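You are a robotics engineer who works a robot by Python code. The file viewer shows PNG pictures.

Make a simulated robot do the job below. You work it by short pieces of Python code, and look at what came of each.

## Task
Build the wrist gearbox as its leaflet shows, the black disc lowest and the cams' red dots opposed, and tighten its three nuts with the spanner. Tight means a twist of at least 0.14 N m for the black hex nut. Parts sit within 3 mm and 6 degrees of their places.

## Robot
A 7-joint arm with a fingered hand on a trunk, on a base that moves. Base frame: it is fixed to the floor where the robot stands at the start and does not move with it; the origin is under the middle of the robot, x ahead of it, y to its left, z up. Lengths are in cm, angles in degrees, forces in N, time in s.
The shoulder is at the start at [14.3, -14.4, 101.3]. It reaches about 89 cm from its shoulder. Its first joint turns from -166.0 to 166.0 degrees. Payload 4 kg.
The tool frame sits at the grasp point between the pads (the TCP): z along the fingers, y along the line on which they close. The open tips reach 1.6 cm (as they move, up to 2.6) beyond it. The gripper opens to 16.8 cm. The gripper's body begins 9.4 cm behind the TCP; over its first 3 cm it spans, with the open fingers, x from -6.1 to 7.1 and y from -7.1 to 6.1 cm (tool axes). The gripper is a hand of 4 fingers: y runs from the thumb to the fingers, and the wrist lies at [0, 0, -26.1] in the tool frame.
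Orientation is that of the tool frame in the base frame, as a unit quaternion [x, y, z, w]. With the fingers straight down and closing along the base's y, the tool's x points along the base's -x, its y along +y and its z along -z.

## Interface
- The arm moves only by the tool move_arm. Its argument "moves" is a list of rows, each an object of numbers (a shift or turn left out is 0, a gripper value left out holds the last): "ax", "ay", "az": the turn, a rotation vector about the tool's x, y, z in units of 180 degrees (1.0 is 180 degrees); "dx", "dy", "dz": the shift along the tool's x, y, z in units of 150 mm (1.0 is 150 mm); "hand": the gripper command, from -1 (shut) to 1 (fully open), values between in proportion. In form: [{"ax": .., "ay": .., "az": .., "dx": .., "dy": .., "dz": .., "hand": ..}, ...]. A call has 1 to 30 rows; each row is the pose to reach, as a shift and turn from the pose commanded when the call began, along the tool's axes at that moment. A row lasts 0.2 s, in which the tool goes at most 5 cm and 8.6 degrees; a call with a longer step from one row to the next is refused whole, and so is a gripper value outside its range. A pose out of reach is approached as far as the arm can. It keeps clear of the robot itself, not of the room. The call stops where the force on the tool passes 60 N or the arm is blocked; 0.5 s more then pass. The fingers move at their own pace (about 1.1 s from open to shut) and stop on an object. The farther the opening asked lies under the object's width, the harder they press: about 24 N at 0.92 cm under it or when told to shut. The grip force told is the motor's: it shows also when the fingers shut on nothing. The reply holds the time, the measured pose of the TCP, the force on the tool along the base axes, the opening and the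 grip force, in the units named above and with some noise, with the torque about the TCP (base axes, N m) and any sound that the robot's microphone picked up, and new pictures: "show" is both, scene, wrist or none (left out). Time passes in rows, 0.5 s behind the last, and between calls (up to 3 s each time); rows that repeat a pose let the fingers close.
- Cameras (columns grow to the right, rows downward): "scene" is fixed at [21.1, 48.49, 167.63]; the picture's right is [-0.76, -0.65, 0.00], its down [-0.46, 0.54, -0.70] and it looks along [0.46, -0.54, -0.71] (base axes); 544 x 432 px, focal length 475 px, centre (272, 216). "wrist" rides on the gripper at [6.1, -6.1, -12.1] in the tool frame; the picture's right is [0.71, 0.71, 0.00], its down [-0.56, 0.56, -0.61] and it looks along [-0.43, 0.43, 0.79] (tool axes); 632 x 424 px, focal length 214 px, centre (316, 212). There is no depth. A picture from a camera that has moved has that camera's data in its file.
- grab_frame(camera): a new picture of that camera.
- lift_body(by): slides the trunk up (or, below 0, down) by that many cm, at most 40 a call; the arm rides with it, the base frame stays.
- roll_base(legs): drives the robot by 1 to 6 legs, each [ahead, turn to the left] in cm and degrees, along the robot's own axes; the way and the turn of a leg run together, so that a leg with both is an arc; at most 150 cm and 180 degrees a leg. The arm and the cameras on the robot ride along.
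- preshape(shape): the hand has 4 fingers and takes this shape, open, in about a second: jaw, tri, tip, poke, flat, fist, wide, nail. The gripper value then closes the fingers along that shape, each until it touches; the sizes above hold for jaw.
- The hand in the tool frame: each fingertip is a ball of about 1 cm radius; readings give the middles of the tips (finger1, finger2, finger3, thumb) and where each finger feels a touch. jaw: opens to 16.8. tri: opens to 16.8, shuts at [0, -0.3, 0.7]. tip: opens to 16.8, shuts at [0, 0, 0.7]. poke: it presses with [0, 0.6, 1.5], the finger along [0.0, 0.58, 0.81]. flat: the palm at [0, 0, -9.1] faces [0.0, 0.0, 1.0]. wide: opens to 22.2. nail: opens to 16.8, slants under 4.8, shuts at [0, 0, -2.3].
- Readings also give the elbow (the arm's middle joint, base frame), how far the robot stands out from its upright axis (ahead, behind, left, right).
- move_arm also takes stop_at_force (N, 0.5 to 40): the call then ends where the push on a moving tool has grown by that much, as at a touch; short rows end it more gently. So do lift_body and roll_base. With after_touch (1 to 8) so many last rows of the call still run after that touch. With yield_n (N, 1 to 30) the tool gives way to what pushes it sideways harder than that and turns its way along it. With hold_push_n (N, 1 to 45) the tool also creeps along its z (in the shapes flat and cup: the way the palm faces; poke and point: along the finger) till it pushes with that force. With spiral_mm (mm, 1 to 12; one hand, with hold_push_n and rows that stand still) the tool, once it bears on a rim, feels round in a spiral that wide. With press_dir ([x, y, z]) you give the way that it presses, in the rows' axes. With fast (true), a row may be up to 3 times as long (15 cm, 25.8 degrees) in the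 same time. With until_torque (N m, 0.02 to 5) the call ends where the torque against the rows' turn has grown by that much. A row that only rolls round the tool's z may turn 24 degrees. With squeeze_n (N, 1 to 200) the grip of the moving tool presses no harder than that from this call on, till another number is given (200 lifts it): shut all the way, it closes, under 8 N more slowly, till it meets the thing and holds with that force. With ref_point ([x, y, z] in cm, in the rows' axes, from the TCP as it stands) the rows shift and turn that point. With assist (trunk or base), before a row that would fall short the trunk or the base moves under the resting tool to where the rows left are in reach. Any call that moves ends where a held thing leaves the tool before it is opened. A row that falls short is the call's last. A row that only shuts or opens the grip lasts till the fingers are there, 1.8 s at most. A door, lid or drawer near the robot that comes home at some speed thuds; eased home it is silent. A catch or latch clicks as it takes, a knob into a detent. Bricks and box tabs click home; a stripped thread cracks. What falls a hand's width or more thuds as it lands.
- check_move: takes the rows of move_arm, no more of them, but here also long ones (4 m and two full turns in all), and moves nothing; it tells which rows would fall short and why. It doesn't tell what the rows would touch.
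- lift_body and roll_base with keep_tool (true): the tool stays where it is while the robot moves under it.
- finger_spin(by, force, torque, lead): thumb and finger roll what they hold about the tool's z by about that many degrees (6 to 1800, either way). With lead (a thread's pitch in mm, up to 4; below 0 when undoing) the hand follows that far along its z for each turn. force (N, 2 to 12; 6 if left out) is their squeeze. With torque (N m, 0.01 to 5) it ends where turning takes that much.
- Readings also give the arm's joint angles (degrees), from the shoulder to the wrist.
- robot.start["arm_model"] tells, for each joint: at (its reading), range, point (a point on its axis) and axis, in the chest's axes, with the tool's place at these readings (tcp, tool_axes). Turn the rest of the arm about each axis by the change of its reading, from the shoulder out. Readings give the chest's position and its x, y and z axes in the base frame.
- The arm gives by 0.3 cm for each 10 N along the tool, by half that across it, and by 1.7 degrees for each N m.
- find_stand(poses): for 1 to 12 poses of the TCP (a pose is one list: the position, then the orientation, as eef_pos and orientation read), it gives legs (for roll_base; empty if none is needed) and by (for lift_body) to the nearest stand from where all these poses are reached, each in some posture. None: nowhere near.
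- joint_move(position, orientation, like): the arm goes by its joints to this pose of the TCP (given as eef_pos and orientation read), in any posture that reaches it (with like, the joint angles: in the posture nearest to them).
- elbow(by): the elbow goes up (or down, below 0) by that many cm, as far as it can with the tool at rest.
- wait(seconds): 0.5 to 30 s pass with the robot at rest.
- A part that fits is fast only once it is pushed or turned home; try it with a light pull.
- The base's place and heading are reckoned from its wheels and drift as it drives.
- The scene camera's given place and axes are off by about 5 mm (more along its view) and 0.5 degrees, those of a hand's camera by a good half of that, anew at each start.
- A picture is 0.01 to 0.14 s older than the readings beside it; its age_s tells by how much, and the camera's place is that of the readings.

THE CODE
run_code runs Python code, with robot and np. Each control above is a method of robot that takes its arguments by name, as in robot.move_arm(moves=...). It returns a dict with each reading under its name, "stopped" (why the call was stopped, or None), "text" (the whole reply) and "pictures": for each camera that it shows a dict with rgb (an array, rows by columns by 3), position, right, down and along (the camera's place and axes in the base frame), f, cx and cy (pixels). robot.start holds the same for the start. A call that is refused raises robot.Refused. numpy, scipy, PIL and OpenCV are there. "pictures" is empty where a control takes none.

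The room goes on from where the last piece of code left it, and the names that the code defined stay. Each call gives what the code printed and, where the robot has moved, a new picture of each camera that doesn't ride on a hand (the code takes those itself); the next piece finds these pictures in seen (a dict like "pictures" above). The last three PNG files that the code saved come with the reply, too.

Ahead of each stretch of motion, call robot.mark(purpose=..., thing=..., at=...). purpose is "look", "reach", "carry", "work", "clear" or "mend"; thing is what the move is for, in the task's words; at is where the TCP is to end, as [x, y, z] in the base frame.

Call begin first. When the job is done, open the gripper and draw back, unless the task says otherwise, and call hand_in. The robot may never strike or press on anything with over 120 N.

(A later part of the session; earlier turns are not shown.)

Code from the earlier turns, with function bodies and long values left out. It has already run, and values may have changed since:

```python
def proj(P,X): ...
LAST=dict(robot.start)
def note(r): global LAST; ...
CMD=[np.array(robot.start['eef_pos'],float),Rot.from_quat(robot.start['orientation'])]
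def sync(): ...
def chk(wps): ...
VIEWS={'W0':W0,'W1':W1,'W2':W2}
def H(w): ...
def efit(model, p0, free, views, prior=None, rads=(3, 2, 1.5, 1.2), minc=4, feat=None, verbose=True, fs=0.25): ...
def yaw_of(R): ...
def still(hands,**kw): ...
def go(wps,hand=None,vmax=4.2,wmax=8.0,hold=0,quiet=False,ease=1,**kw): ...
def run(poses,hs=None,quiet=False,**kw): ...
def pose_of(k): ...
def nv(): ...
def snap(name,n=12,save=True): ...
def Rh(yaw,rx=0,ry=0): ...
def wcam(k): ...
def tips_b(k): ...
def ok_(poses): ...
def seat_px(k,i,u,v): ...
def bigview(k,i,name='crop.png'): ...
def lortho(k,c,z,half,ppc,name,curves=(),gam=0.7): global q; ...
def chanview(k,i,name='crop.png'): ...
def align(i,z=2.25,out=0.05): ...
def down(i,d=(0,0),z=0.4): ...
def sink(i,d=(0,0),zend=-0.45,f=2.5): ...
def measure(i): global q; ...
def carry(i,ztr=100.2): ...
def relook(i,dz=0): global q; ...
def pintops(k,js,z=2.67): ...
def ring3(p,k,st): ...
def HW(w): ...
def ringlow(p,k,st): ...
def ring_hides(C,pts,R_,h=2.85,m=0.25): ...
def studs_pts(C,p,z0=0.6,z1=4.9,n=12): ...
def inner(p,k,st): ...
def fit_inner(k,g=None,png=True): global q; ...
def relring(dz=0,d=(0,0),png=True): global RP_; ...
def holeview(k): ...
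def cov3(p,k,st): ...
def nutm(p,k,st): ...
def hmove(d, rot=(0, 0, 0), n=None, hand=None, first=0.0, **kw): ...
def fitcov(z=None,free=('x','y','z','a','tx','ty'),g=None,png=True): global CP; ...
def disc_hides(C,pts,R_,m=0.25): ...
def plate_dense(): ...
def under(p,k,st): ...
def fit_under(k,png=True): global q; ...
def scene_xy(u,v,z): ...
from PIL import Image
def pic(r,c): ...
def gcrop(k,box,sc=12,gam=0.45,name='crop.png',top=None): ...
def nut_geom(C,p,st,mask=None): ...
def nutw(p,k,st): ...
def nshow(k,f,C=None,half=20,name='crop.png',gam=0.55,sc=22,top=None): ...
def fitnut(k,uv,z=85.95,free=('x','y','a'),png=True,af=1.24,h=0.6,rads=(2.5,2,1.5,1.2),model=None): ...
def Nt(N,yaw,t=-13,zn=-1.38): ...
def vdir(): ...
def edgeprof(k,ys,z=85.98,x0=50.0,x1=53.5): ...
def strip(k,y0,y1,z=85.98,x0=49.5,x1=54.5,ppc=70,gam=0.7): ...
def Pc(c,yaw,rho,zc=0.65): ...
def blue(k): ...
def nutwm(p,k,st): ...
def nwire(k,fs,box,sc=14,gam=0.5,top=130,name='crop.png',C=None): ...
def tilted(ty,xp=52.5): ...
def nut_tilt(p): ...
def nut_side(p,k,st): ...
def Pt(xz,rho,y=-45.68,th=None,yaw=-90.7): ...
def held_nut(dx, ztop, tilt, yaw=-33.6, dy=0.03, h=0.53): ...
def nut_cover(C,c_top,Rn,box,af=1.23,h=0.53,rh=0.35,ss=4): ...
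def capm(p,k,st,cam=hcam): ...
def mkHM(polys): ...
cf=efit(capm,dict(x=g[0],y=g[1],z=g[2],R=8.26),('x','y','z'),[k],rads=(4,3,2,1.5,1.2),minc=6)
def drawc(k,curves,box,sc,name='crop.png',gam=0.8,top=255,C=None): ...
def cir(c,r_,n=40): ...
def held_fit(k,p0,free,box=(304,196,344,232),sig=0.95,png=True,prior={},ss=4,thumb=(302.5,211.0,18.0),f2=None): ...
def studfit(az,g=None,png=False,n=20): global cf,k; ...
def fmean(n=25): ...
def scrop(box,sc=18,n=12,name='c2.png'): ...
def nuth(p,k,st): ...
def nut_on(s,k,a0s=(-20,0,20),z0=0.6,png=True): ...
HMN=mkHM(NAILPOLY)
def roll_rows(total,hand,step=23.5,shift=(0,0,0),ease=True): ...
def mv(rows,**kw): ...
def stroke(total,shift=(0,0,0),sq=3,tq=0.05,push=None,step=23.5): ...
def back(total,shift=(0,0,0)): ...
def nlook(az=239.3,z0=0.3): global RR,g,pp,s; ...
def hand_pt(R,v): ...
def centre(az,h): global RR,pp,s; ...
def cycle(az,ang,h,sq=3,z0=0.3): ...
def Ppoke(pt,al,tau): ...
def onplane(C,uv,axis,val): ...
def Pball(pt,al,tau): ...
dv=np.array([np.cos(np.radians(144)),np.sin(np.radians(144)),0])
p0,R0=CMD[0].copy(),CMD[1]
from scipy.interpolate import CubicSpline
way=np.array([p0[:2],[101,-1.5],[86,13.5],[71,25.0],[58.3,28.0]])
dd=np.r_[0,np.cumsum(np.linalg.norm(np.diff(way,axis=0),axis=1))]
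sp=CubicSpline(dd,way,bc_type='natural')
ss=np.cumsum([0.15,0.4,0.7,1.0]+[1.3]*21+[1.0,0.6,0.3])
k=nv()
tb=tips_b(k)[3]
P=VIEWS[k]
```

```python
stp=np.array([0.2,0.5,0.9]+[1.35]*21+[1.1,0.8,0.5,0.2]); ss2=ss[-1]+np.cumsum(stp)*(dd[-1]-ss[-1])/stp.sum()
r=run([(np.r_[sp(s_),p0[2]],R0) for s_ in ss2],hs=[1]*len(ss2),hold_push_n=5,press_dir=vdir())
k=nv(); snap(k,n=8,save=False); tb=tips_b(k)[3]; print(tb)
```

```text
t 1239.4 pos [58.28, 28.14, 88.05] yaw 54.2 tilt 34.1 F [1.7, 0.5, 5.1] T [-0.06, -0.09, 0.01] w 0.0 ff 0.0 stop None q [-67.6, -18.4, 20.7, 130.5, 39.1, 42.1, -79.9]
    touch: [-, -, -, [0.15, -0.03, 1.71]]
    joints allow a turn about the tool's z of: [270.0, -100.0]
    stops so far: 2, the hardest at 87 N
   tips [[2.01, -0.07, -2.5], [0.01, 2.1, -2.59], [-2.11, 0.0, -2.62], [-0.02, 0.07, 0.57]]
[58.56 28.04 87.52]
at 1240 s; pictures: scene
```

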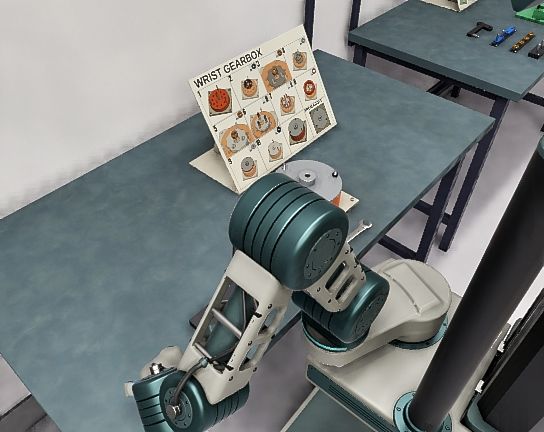

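```python
robot.mark(purpose='reach', thing='black hex nut', at=[58.8,28,85])
sync(); p0,R0=CMD[0].copy(),CMD[1]
wps=[(p0+[0,0,1.5],R0),(np.array([58.6,28.1,91.8]),Rh(35,-16,0)),(np.array([58.8,28,92.2]),Rh(0,0,-8))]
print(ok_(wps))
r=go(wps,hand=1,vmax=1.5)
r=robot.preshape(shape='nail'); note(r)
k=nv(); snap(k,n=16,save=False); P=VIEWS[k]
Image.fromarray(np.uint8(P['rgb'].clip(0,255))).resize((1264,848),Image.LANCZOS).save('w.png')
uv=proj(wcam(k),np.array([[58.7,27.9,86.2]]))[0]; print(uv)
sub=P['rgb'][int(uv[1])-20:int(uv[1])+20,int(uv[0])-20:int(uv[0])+20].mean(2); w_=(sub<0.55*np.median(sub)); vv,uu=np.nonzero(w_); uv=(uu.mean()+int(uv[0])-20,vv.mean()+int(uv[1])-20); print(uv)
f=fitnut(k,uv,z=85.95,h=0.53,af=1.23); print(pose_of(k)[0],CMD[0])
```

```text
True
t 1242.2 pos [58.76, 28.04, 91.99] yaw -0.0 tilt 8.0 F [-0.3, 1.0, 0.0] T [0.0, -0.01, 0.02] w 0.0 ff 0.1 stop None q [-61.1, 1.7, -5.8, 138.9, 9.6, 42.6, -35.6]
    joints allow a turn about the tool's z of: [220.0, -150.0]
    stops so far: 2, the hardest at 87 N
[321.78 158.73]
(np.float64(324.05405405405406), np.float64(158.86872586872587))
x=58.470(0.009) y=28.216(0.008) a=-46.559(2.352) | n [30] rms 0.16
x=58.469(0.009) y=28.217(0.008) a=13.686(2.358) | n [30] rms 0.17
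x=58.469(0.009) y=28.217(0.008) a=13.845(2.346) | n [30] rms 0.17
[58.79 28.01 91.96] [58.8 28.  92.2]
at 1243 s; pictures: scene, w.png, crop.png
```

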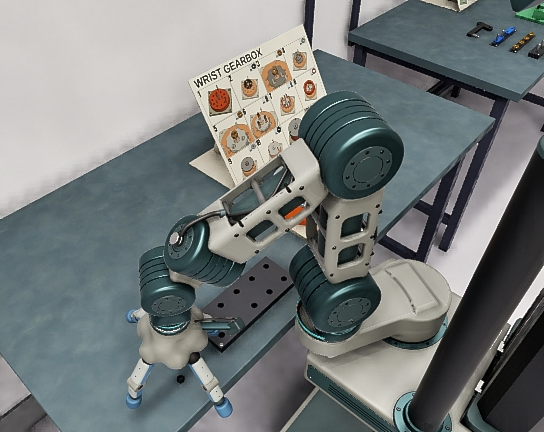

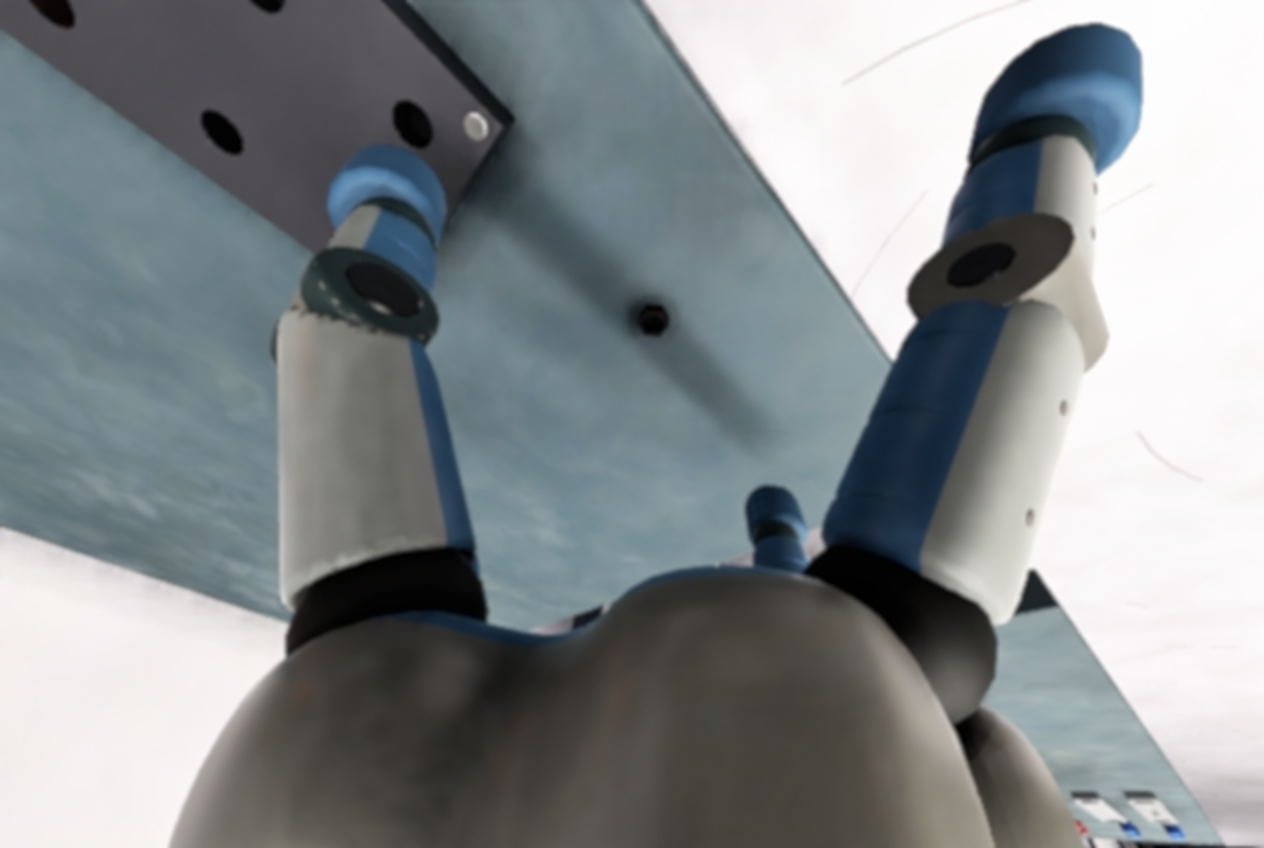

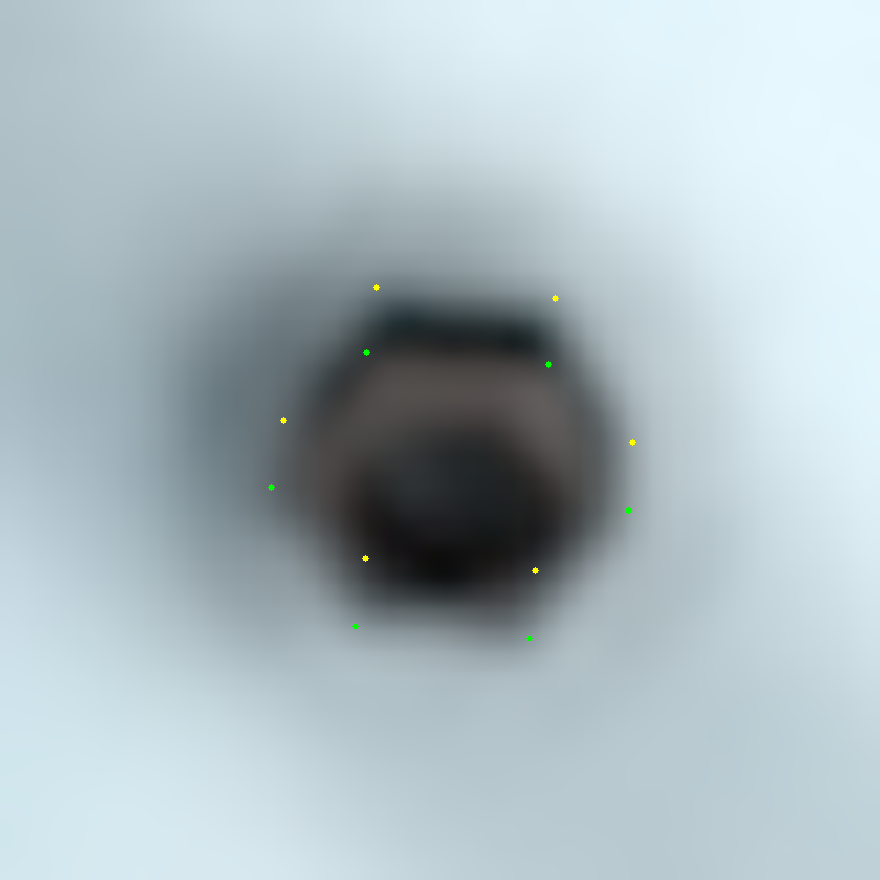

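```python
p0=CMD[0].copy()
pT,RT=Nt([58.50,28.2,87.5],14,-8); print(ok_([(pT,RT),Nt([58.5,28.2,86.2],14,-8)]))
ss=[0.01,0.04,0.1,0.22,0.4,0.6,0.79,0.93,1,1]
poses=[(p0+(pT-p0)*s_,Rh(14*min(1,(i+1)/7),0,-8)) for i,s_ in enumerate(ss)]
r=run(poses,hs=[H(2.0)]*len(poses))
k=nv(); snap(k,n=16,save=False); gcrop(k,(266,160,366,250),10,0.6)
f=efit(nutwm,dict(f),('x','y'),[k],rads=(2.5,2,1.5,1.2),minc=2)
pp,RR=pose_of(k); nm_=pp+RR@np.array([0,0,1.45]); print('nail mid', nm_, CMD[0], pp)
```

```text
True
t 1245.6 pos [58.65, 28.22, 86.03] yaw 13.8 tilt 7.7 F [-0.4, -0.2, -0.3] T [-0.01, -0.01, -0.02] w 2.16 ff 2.6 stop None q [-57.7, -2.0, 4.3, 143.6, 6.4, 26.8, -45.6]
    joints allow a turn about the tool's z of: [240.0, -140.0]
    stops so far: 2, the hardest at 87 N
   tips [[12.41, -0.04, -1.31], [0.04, 2.17, -2.29], [-12.39, -0.01, -1.34], [-0.02, -2.01, -2.26]]
x=58.353(0.008) y=28.172(0.008) | n [19] rms 0.12
nail mid [58.46 28.18 87.44] [58.69 28.25 86.13] [58.65 28.23 86.  ]
at 1246 s; pictures: scene, crop.png
```

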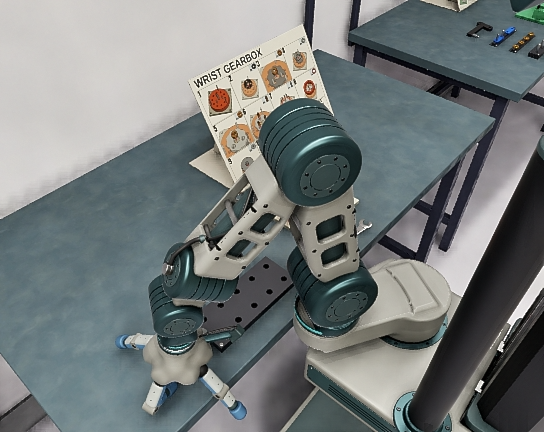

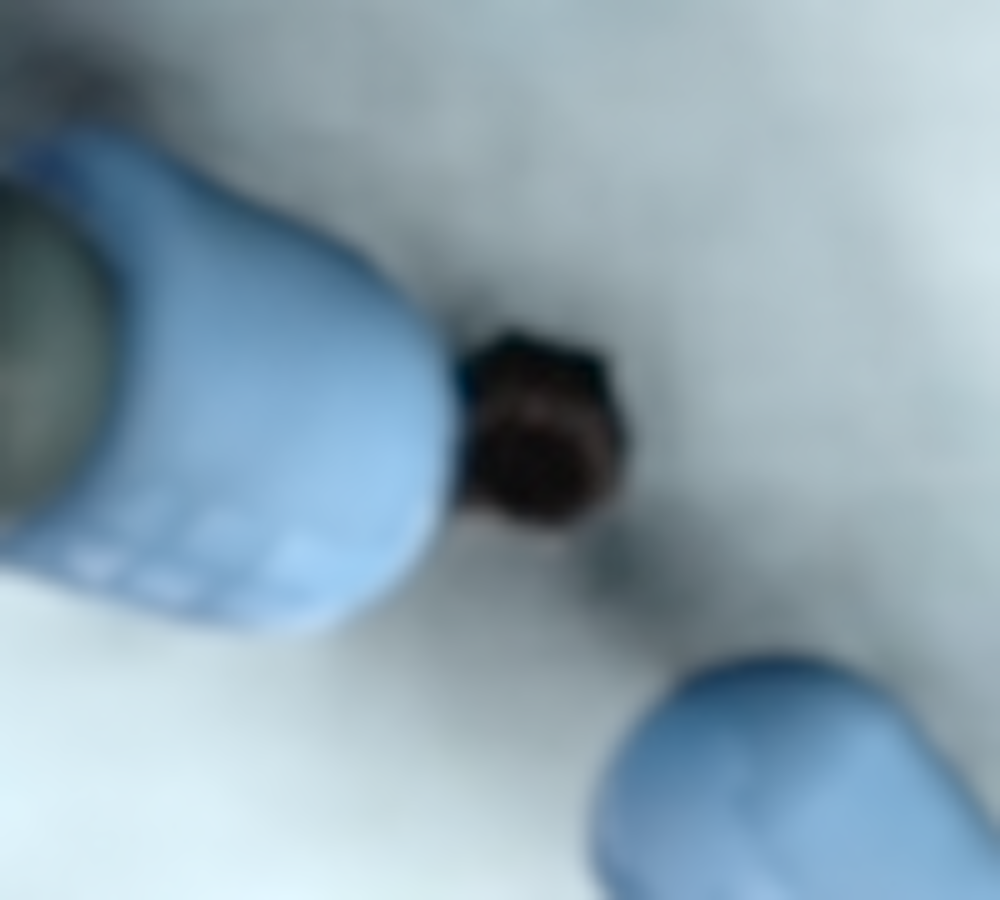

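```python
p0,R0=CMD[0].copy(),CMD[1]
poses=[(p0+np.array(d),R0) for d in ([-0.02,0,-0.3],[-0.04,0,-0.65],[-0.04,0,-0.92],[-0.04,0,-1.0])]
r=run(poses,hs=[H(2.0)]*len(poses),quiet=True)
r=still([-1]*5,squeeze_n=2)
k=nv(); snap(k,n=20,save=False); gcrop(k,(276,180,356,260),12,0.6); print(pose_of(k)[0],VIEWS[k]['rd']['fingertips'])
```

```text
t 1248.5 pos [58.65, 28.25, 85.04] yaw 13.8 tilt 7.7 F [-0.8, -0.2, 0.7] T [0.0, -0.02, -0.01] w 0.57 ff 1.9 stop None q [-57.7, -2.1, 6.4, 143.9, 6.3, 24.4, -45.2]
    mean force: [-0.04, -0.14, 1.01]
    touch: [-, [0.06, 0.7, -1.48], -, [0.1, -0.64, -1.52]]
    joints allow a turn about the tool's z of: [240.0, -140.0]
    stops so far: 2, the hardest at 87 N
[58.66 28.25 85.07] [[11.71, -0.02, -0.74], [0.07, 1.2, -2.42], [-11.97, 0.05, -0.86], [0.06, -1.2, -2.4]]
at 1249 s; pictures: scene, crop.png
```

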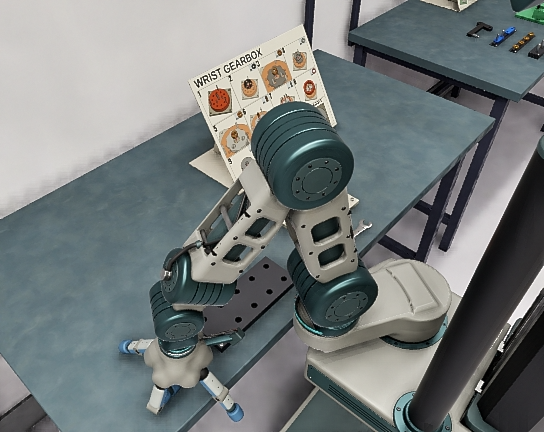

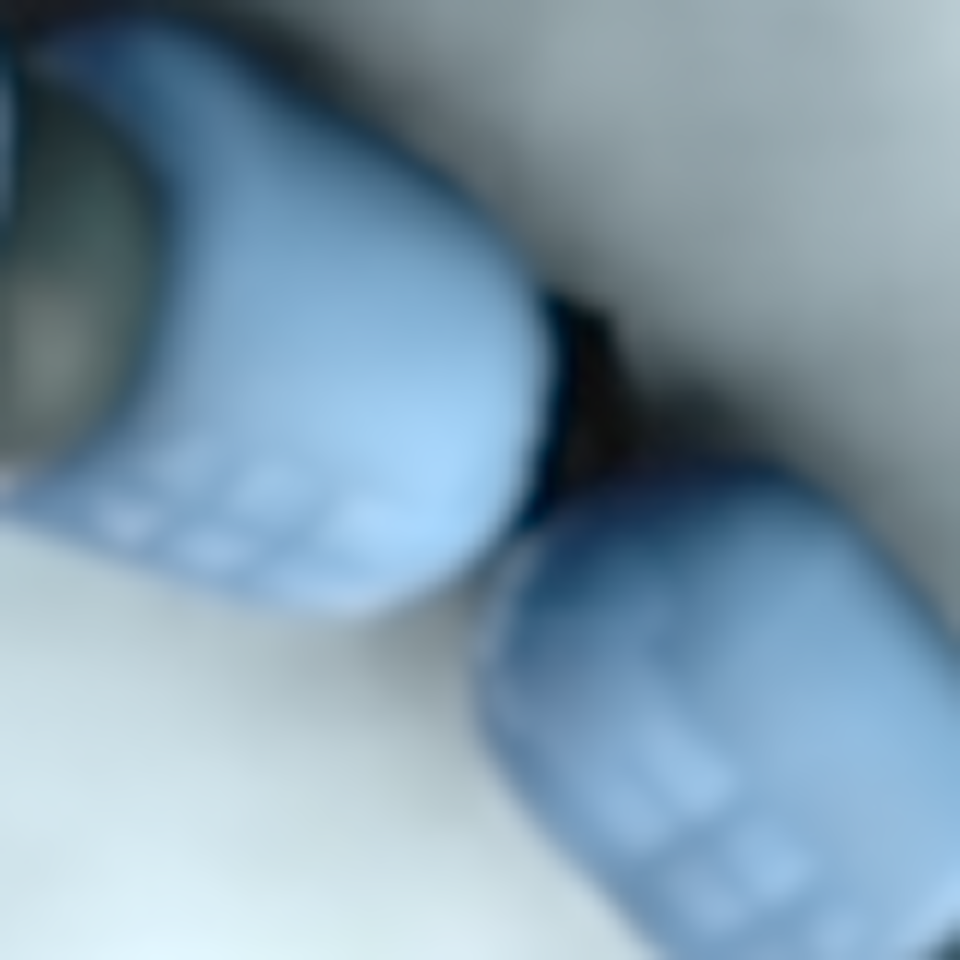

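```python
robot.mark(purpose='carry', thing='black hex nut', at=[77.6,-22.7,93.8])
p0,R0=CMD[0].copy(),CMD[1]
r=run([(p0+[0,0,d],R0) for d in (0.08,0.2,0.45,0.85,1.3)],hs=[-1]*5,squeeze_n=2.5)
wps=[(np.array([60.5,27.5,91.5]),Rh(12,0,-7)),(np.array([67,20,98.5]),Rh(-5,0,-4)),(np.array([74,0,100.5]),Rh(-40,0,-4)),(np.array([77.3,-20,99.0]),Rh(-66,0,-4)),(np.array([77.65,-22.7,96.4]),Rh(-68,0,-4))]
print(ok_(wps))
if r.get('touch') and not r['stopped'] and r['grip_width']>0.4:
    r=go(wps,hand=-1,vmax=3.0,wmax=6)
    HM=HMN
    s,pp,RR=studfit(-0.7,n=40)
    P=VIEWS[k]; Image.fromarray(np.uint8(P['rgb'].clip(0,255))).resize((1264,848),Image.LANCZOS).save('w.png')
    up=RR.T@[0,0,1.0]
    drawc(k,[(cir(s,0.42,24),(255,255,0)),(cir(s+1.45*up,0.36,24),(255,0,0))],(286,165,346,235),14,name='c2.png')
```

```text
t 1249.8 pos [58.67, 28.24, 86.22] yaw 13.9 tilt 7.7 F [0.1, 0.7, -0.3] T [0.01, 0.0, -0.03] w 0.56 ff 2.6 stop None q [-57.7, -2.3, 3.8, 143.5, 6.5, 27.4, -45.5]
    touch: [-, [0.05, 0.68, -1.53], -, [0.01, -0.63, -1.4]]
    joints allow a turn about the tool's z of: [240.0, -140.0]
    stops so far: 2, the hardest at 87 N
   tips [[11.63, -0.01, -0.6], [0.07, 1.2, -2.42], [-11.91, 0.03, -0.79], [0.03, -1.23, -2.33]]
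True
t 1254.7 pos [77.71, -22.81, 96.27] yaw -67.8 tilt 4.1 F [-0.5, 0.2, 0.8] T [0.01, 0.01, -0.02] w 0.56 ff 2.7 stop None q [1.1, 27.2, -0.9, 123.4, 4.9, 54.6, -52.9]
    touch: [-, [0.06, 0.68, -1.49], -, [0.04, -0.63, -1.51]]
    joints allow a turn about the tool's z of: [230.0, -130.0]
    stops so far: 2, the hardest at 87 N
tcp [ 77.74 -22.7   96.25] cover [ 70.64 -22.78  93.59] stud base in hand [-0.    0.01 -2.67]
at 1255 s; pictures: scene, w.png, c2.png
```

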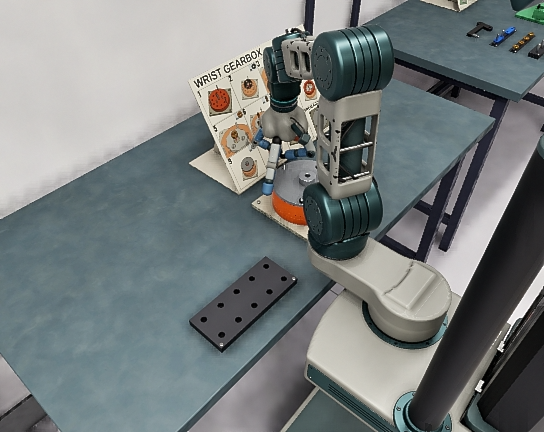

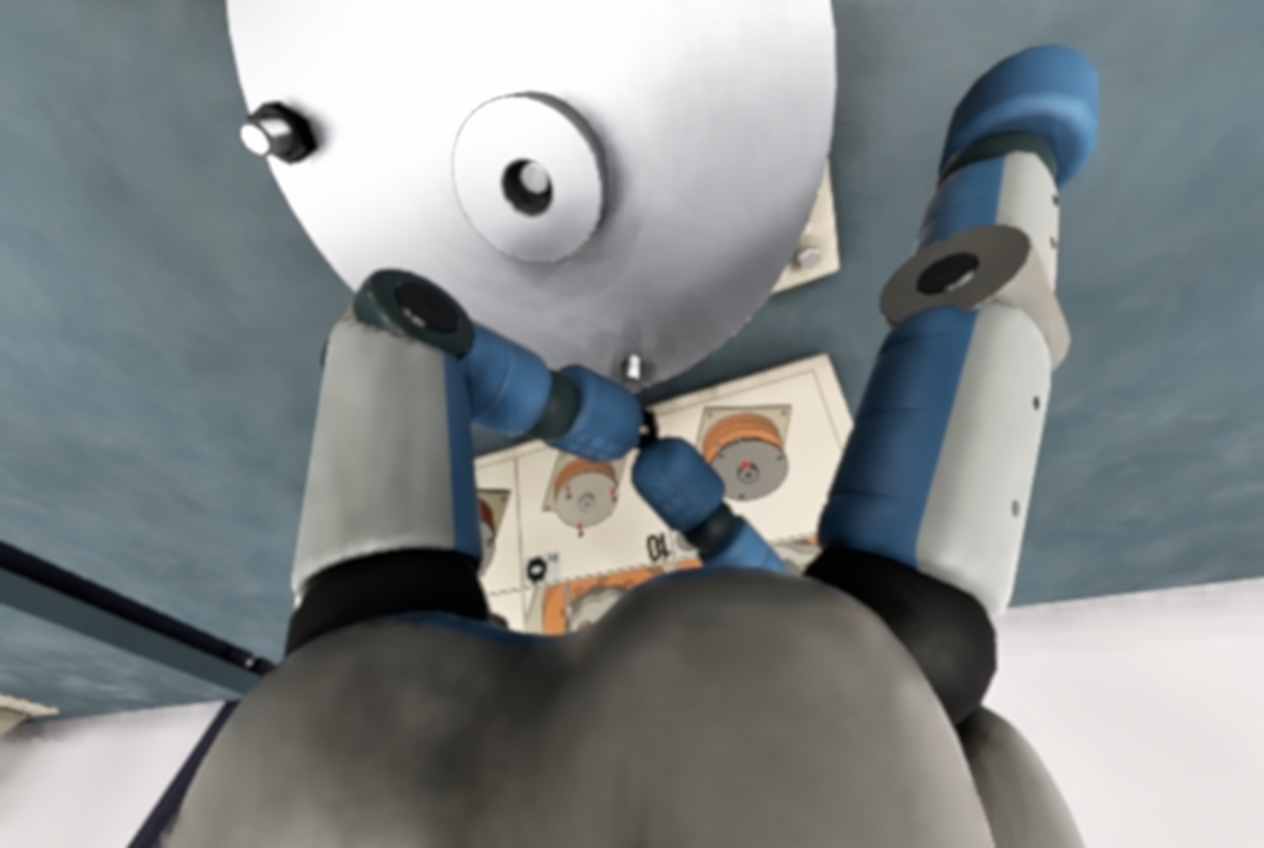

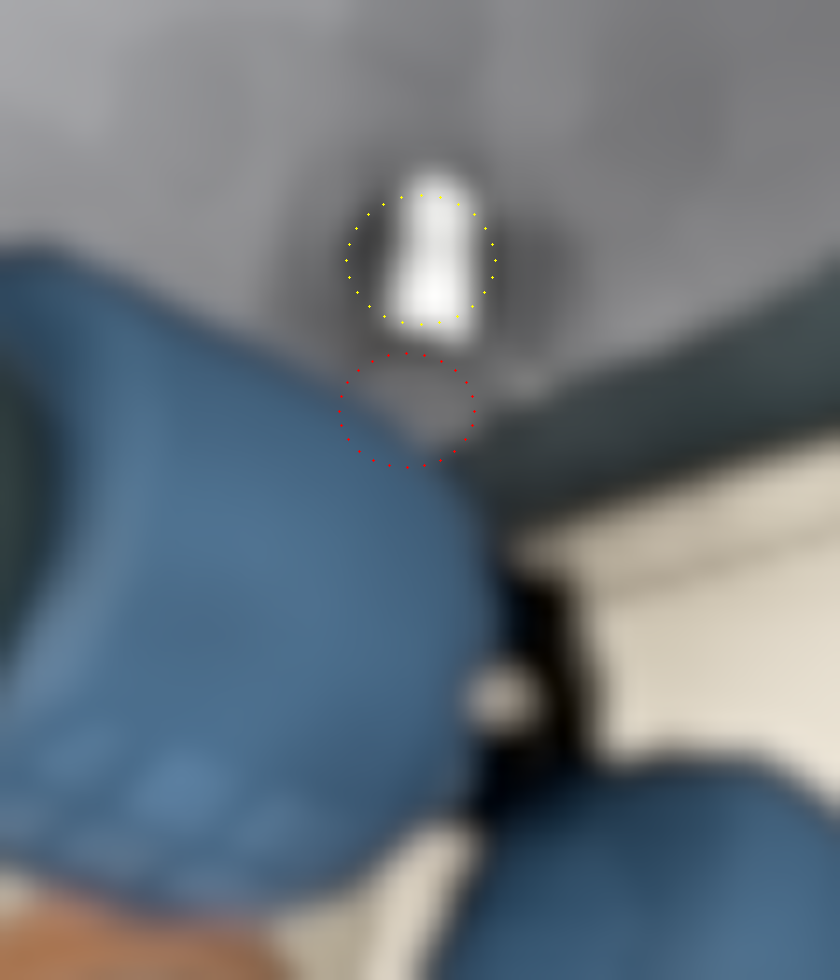

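```python
for t0 in (0,6):
    hn=held_fit(k,dict(x=-0.1,y=0.02,z=1.6,t=t0,a=0,rh=0.45,af=1.21,s=1.14),('x','y','z','t','a','rh','tu','tv','s'),prior=dict(y=(0.02,0.03),z=(1.58,0.05),a=(0,2),rh=(0.45,0.02)),png=False)
cc=np.array([cf['x'],cf['y'],cf['z']]); s=cc+RR.T@(7.17*np.array([1,0.001,0])); sC=cc+RR.T@(7.17*np.array([np.cos(np.radians(240.05)),np.sin(np.radians(240.05)),0]))
def cirw(c,r_,RR,n=40):
    th=np.linspace(0,2*np.pi,n,endpoint=False); return c+np.c_[r_*np.cos(th),r_*np.sin(th),0*th]@RR
drawc(k,[(cirw(s,0.42,RR),(255,255,0)),(cirw(s+1.45*up,0.36,RR),(255,0,0)),(cirw(sC,0.65,RR),(255,255,0)),(cirw(sC+1.45*up,0.36,RR),(255,0,0)),(cirw(cc+1.72*up,1.98,RR,100),(0,255,0)),(cirw(cc,8.26,RR,400),(0,255,0))],(105,30,345,210),5)
print(s)
```

```text
x=-0.119(0.016) y=0.054(0.020) z=1.559(0.031) t=3.472(0.771) a=2.125(0.635) rh=0.458(0.007) tu=320.050(0.090) tv=211.184(0.320) s=1.116(0.035) n 247 rms 9.35
x=-0.107(0.016) y=0.054(0.020) z=1.544(0.031) t=4.420(0.708) a=1.710(0.622) rh=0.469(0.007) tu=319.997(0.090) tv=211.162(0.309) s=1.048(0.033) n 255 rms 9.94
[-0.09  0.04 -2.66]
at 1255 s; pictures: crop.png
```

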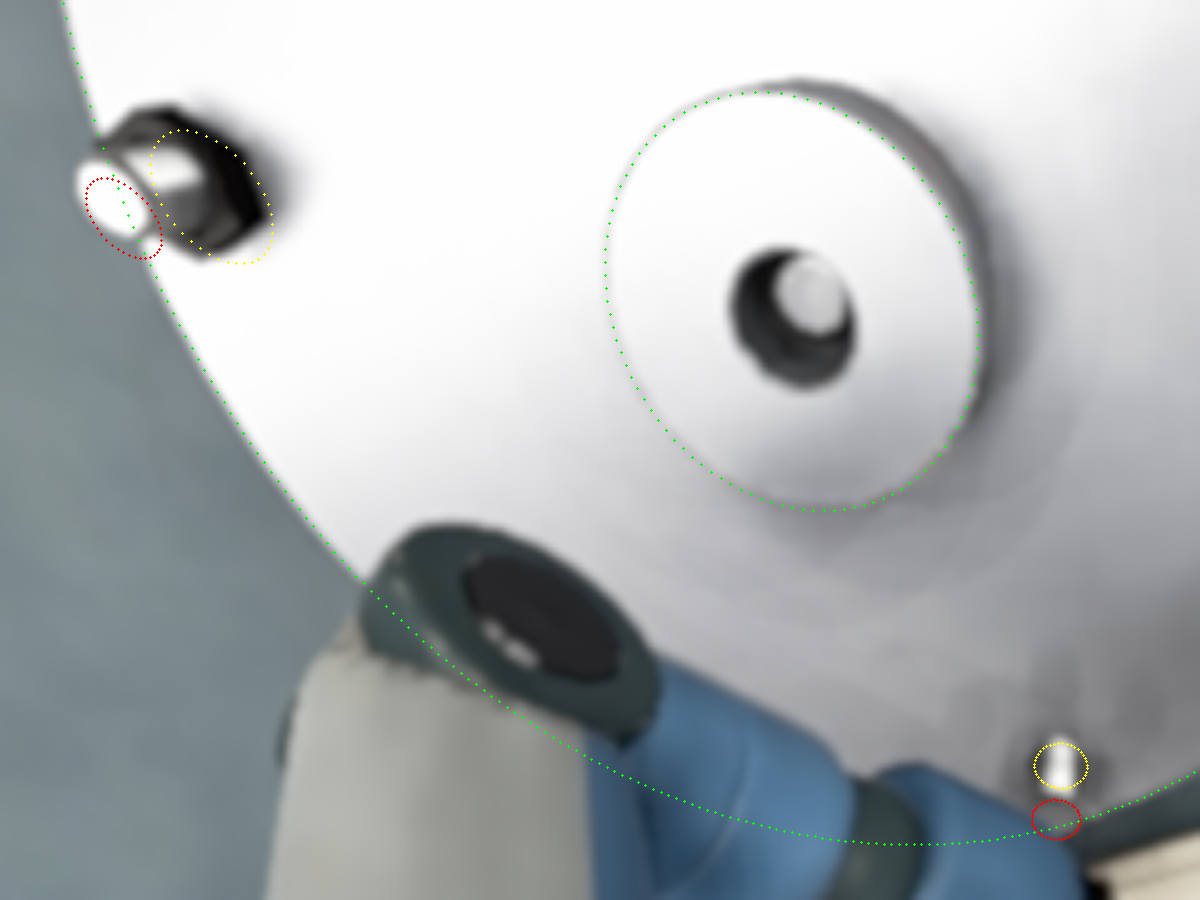

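```python
NB=np.array([-0.15,0.04,1.03]); e=RR@(NB-s); print(e)
p0,R0=CMD[0].copy(),CMD[1]
r=run([(p0+np.array([-e[0]*0.85*min(1,1.5*s_),-e[1]*0.85*min(1,1.5*s_),-(e[2]-1.95)*s_]),R0) for s_ in (0.15,0.45,0.75,0.93,1)],hs=[-1]*5)
s,pp,RR=studfit(-0.2,n=30); e=RR@(NB-s); up=RR.T@[0,0,1.0]
print('nut - stud (world)',np.round(e,2))
drawc(k,[(cirw(s,0.42,RR),(255,255,0)),(cirw(s+1.45*up,0.36,RR),(255,0,0))],(292,180,342,230),18)
```

```text
[-0.11  0.3   3.68]
t 1256.0 pos [77.73, -22.95, 94.5] yaw -67.8 tilt 4.2 F [0.5, 0.6, 0.8] T [-0.02, 0.0, 0.03] w 0.56 ff 2.7 stop None q [1.5, 27.3, 1.0, 125.0, 4.5, 51.0, -52.9]
    touch: [-, [0.08, 0.65, -1.55], -, [-0.01, -0.58, -1.5]]
    joints allow a turn about the tool's z of: [230.0, -130.0]
    stops so far: 2, the hardest at 87 N
   tips [[11.63, -0.01, -0.6], [0.07, 1.2, -2.42], [-11.91, 0.03, -0.79], [0.06, -1.1, -2.4]]
tcp [ 77.73 -22.96  94.52] cover [ 70.63 -22.69  93.53] stud base in hand [-0.27  0.16 -0.97]
nut - stud (world) [-0.11 -0.02  2.01]
at 1256 s; pictures: scene, crop.png
```

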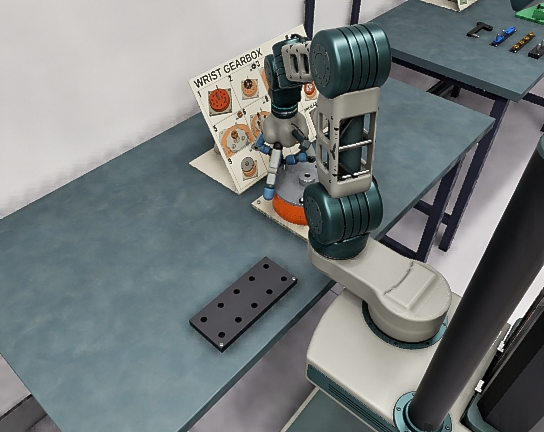

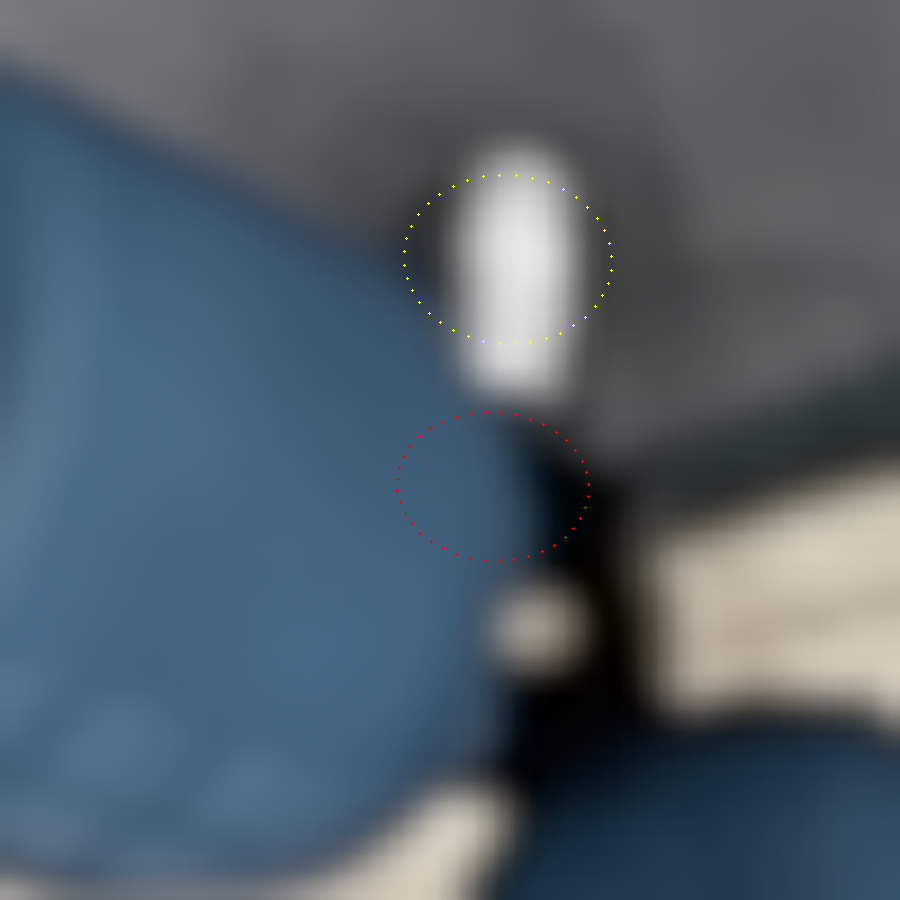

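```python
p0=CMD[0].copy()
r=run([(p0+np.array([0.06*min(1,2*s_),0,-0.62*s_]),R0) for s_ in (0.25,0.5,0.72,0.9,1,1,1)],hs=[-1]*7)
s,pp,RR=studfit(-0.2,n=30); e=RR@(NB-s); print('nut - stud (world)',np.round(e,2))
drawc(k,[(cirw(s,0.42,RR),(255,255,0))],(292,180,342,230),18)
```

```text
t 1257.7 pos [77.88, -22.94, 93.98] yaw -67.8 tilt 4.2 F [-0.9, -0.4, 2.3] T [0.01, -0.01, -0.02] w 0.59 ff 2.8 stop None q [1.5, 27.3, 1.7, 125.5, 4.4, 49.8, -52.7]
    mean force: [0.26, -0.07, 1.71]
    touch: [-, [0.0, 0.84, -1.44], -, [0.03, -0.49, -1.52]]
    joints allow a turn about the tool's z of: [230.0, -130.0]
    stops so far: 2, the hardest at 87 N
   tips [[11.63, -0.01, -0.6], [-0.08, 1.36, -2.34], [-11.91, 0.03, -0.79], [0.06, -1.1, -2.4]]
tcp [ 77.8  -23.    93.95] cover [ 70.65 -22.78  93.53] stud base in hand [-0.21  0.1  -0.41]
nut - stud (world) [-0.07  0.02  1.44]
at 1258 s; pictures: scene, crop.png
```

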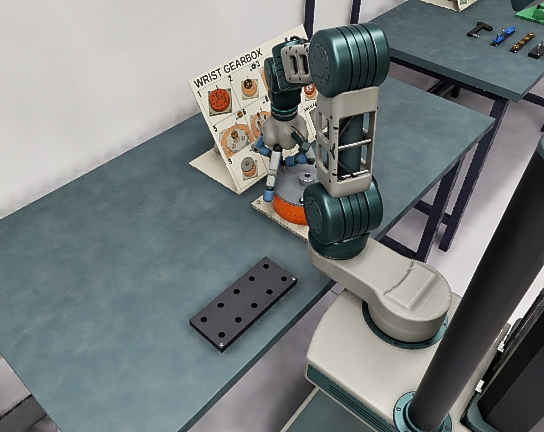

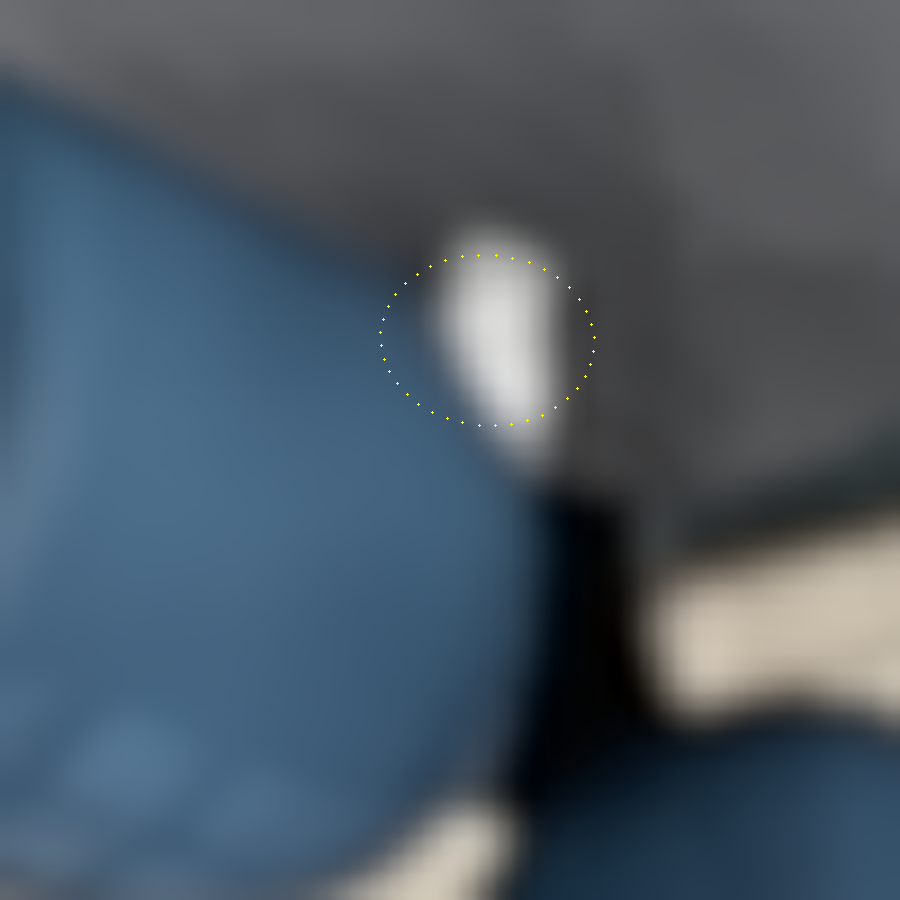

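```python
import time
print(LAST['text'])
s,pp,RR=studfit(-0.2,n=30)
drawc(k,[(cir(s,0.4,24),(255,255,0)),(cir(s+[0,0,1.5],0.4,24),(255,0,0)),(cir(np.array([cf['x'],cf['y'],cf['z']]),8.26,400),(0,255,0))],(280,150,360,230),12,gam=0.6)
```

```text
t: 1257.7
eef_pos: [77.88, -22.94, 93.98]
orientation: [0.557, 0.829, -0.022, 0.029]
ft_force: [-0.9, -0.4, 2.3]
mean force: [0.26, -0.07, 1.71]
ft_torque: [0.01, -0.01, -0.02]
grip_width: 0.59
finger_force: 2.8
shape: nail
fingertips: [[11.63, -0.01, -0.6], [-0.08, 1.36, -2.34], [-11.91, 0.03, -0.79], [0.06, -1.1, -2.4]]
touch: [-, [0.0, 0.84, -1.44], -, [0.03, -0.49, -1.52]]
joint angles: [1.5, 27.3, 1.7, 125.5, 4.4, 49.8, -52.7]
elbow: [55.23, -9.1, 134.26]
joints allow a turn about the tool's z of: [230.0, -130.0]
trunk travel left (down, up): [-56.7, 2.3]
robot x, y, heading: [28.71, -7.7, 1.8]
stands out: [56.7, 26.3, 26.7, 29.4]
chest position: [28.63, -7.6, 108.22]
chest axes: [[0.9996, 0.0298, 0.0001], [-0.0298, 0.9996, -0.0001], [-0.0001, 0.0001, 1.0]]
stops so far: 2, the hardest at 87 N
tcp [ 77.8  -23.    93.95] cover [ 70.65 -22.78  93.53] stud base in hand [-0.21  0.1  -0.41]
at 1258 s; pictures: crop.png
```

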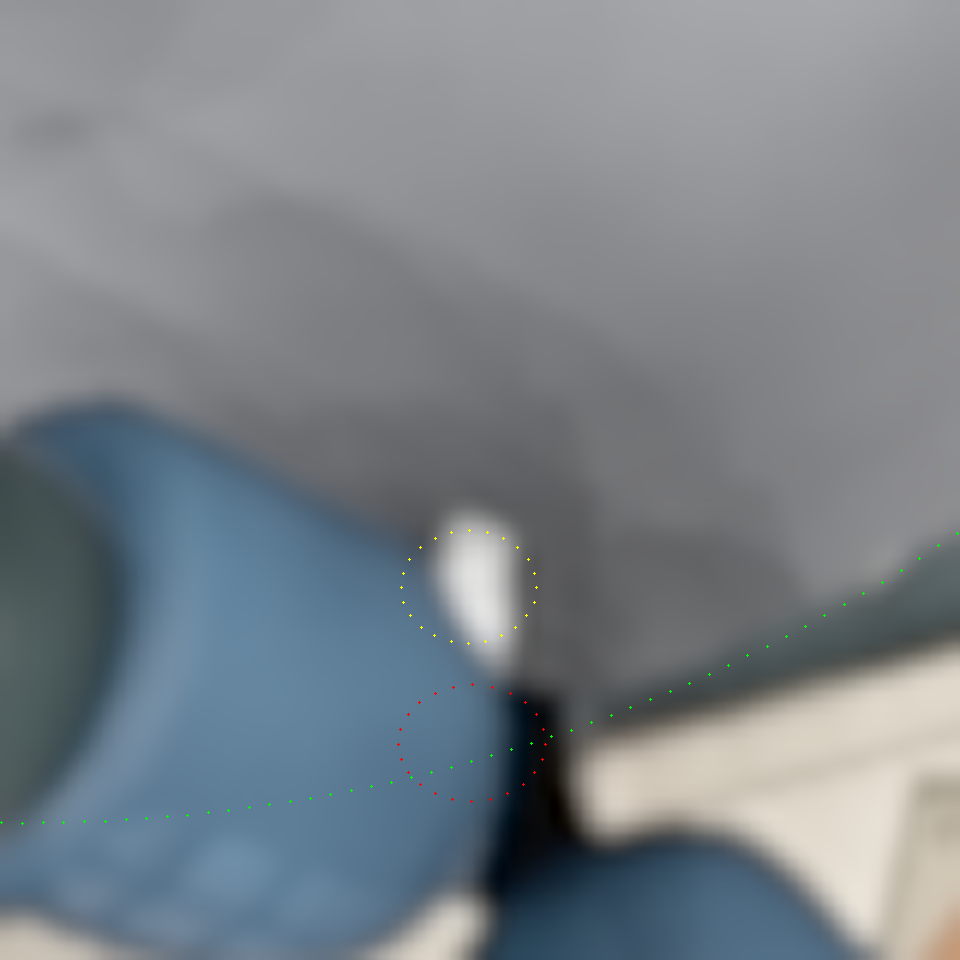

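```python
print(CMD[0], yaw_of(CMD[1]))
p=CMD[0].copy()
robot.mark(purpose='carry',thing='black hex nut',at=list(p+[0.08,0,-0.45]))
r=run([(p+[0.05,0,-0.05],R0),(p+[0.08,0,-0.12],R0),(p+[0.08,0,-0.2],R0),(p+[0.08,0,-0.2],R0),(p+[0.08,0,-0.2],R0)],stop_at_force=3)
s,pp,RR=studfit(-0.2,n=20)
drawc(k,[(cir(s,0.4,24),(255,255,0)),(cir(s+[0,0,1.5],0.4,24),(255,0,0))],(280,150,360,230),12,gam=0.6)
```

```text
[ 77.81 -22.95  94.05] -68.00000000000001
t 1258.9 pos [77.81, -23.01, 93.79] yaw -67.8 tilt 4.2 F [-0.8, 0.0, 0.8] T [-0.01, 0.01, -0.02] w 0.45 ff 2.2 stop None q [1.6, 27.3, 1.9, 125.8, 4.4, 49.2, -52.7]
    mean force: [-0.3, 0.25, 0.16]
    touch: [-, [0.39, 0.8, -1.55], -, [0.24, -0.67, -1.41]]
    joints allow a turn about the tool's z of: [230.0, -130.0]
    stops so far: 2, the hardest at 87 N
   tips [[11.63, -0.01, -0.6], [0.02, 1.19, -2.43], [-11.91, 0.03, -0.79], [0.04, -1.22, -2.26]]
tcp [ 77.71 -23.01  93.78] cover [ 70.59 -22.72  93.59] stud base in hand [-0.24  0.14 -0.17]
at 1259 s; pictures: scene, crop.png
```

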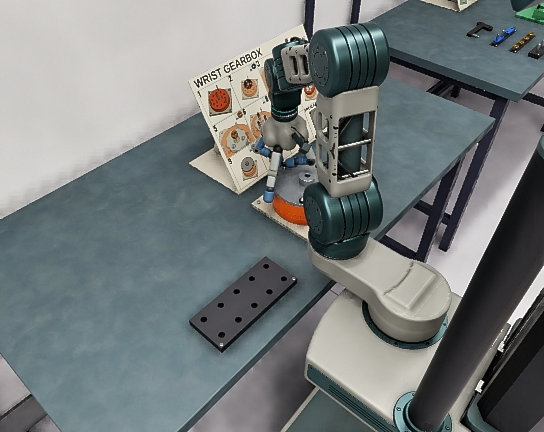

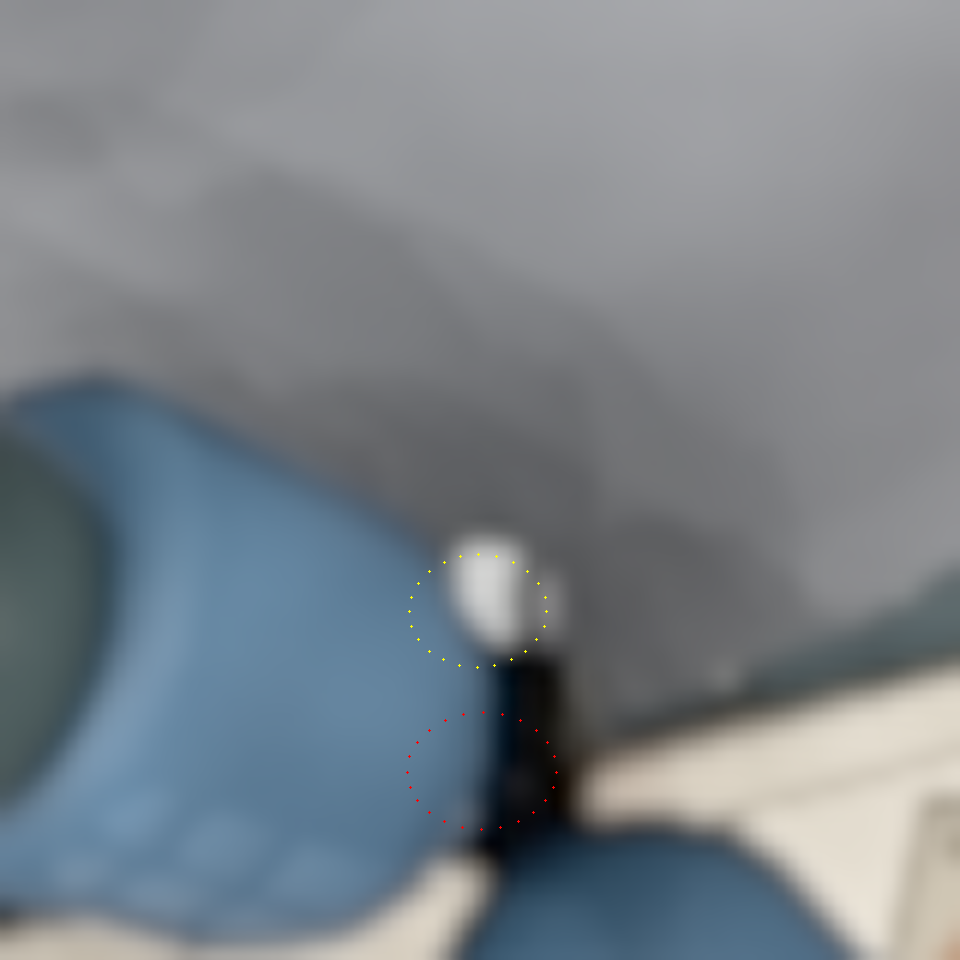

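```python
p=CMD[0].copy()
r=run([(p+[0.0,0,-0.1],R0),(p+[0.0,0,-0.22],R0),(p+[0.0,0,-0.22],R0),(p+[0.0,0,-0.22],R0)],stop_at_force=3)
s,pp,RR=studfit(-0.2,n=20)
drawc(k,[(cir(s,0.4,24),(255,255,0)),(cir(s+[0,0,1.5],0.4,24),(255,0,0))],(280,150,360,230),12,gam=0.6)
```

```text
t 1259.9 pos [77.79, -22.94, 93.43] yaw -67.8 tilt 4.2 F [0.4, 0.1, -0.6] T [0.0, 0.0, 0.0] w 0.45 ff 2.6 stop None q [1.5, 27.3, 2.2, 126.0, 4.3, 48.7, -52.7]
    mean force: [-0.96, 0.44, 0.01]
    touch: [-, [0.17, 0.61, -1.49], -, [0.21, -0.71, -1.45]]
    joints allow a turn about the tool's z of: [230.0, -130.0]
    stops so far: 2, the hardest at 87 N
   tips [[11.63, -0.01, -0.6], [0.04, 1.14, -2.39], [-11.91, 0.03, -0.79], [0.04, -1.22, -2.26]]
tcp [ 77.77 -22.92  93.48] cover [ 70.62 -22.64  93.55] stud base in hand [-0.22  0.12  0.08]
at 1260 s; pictures: scene, crop.png
```

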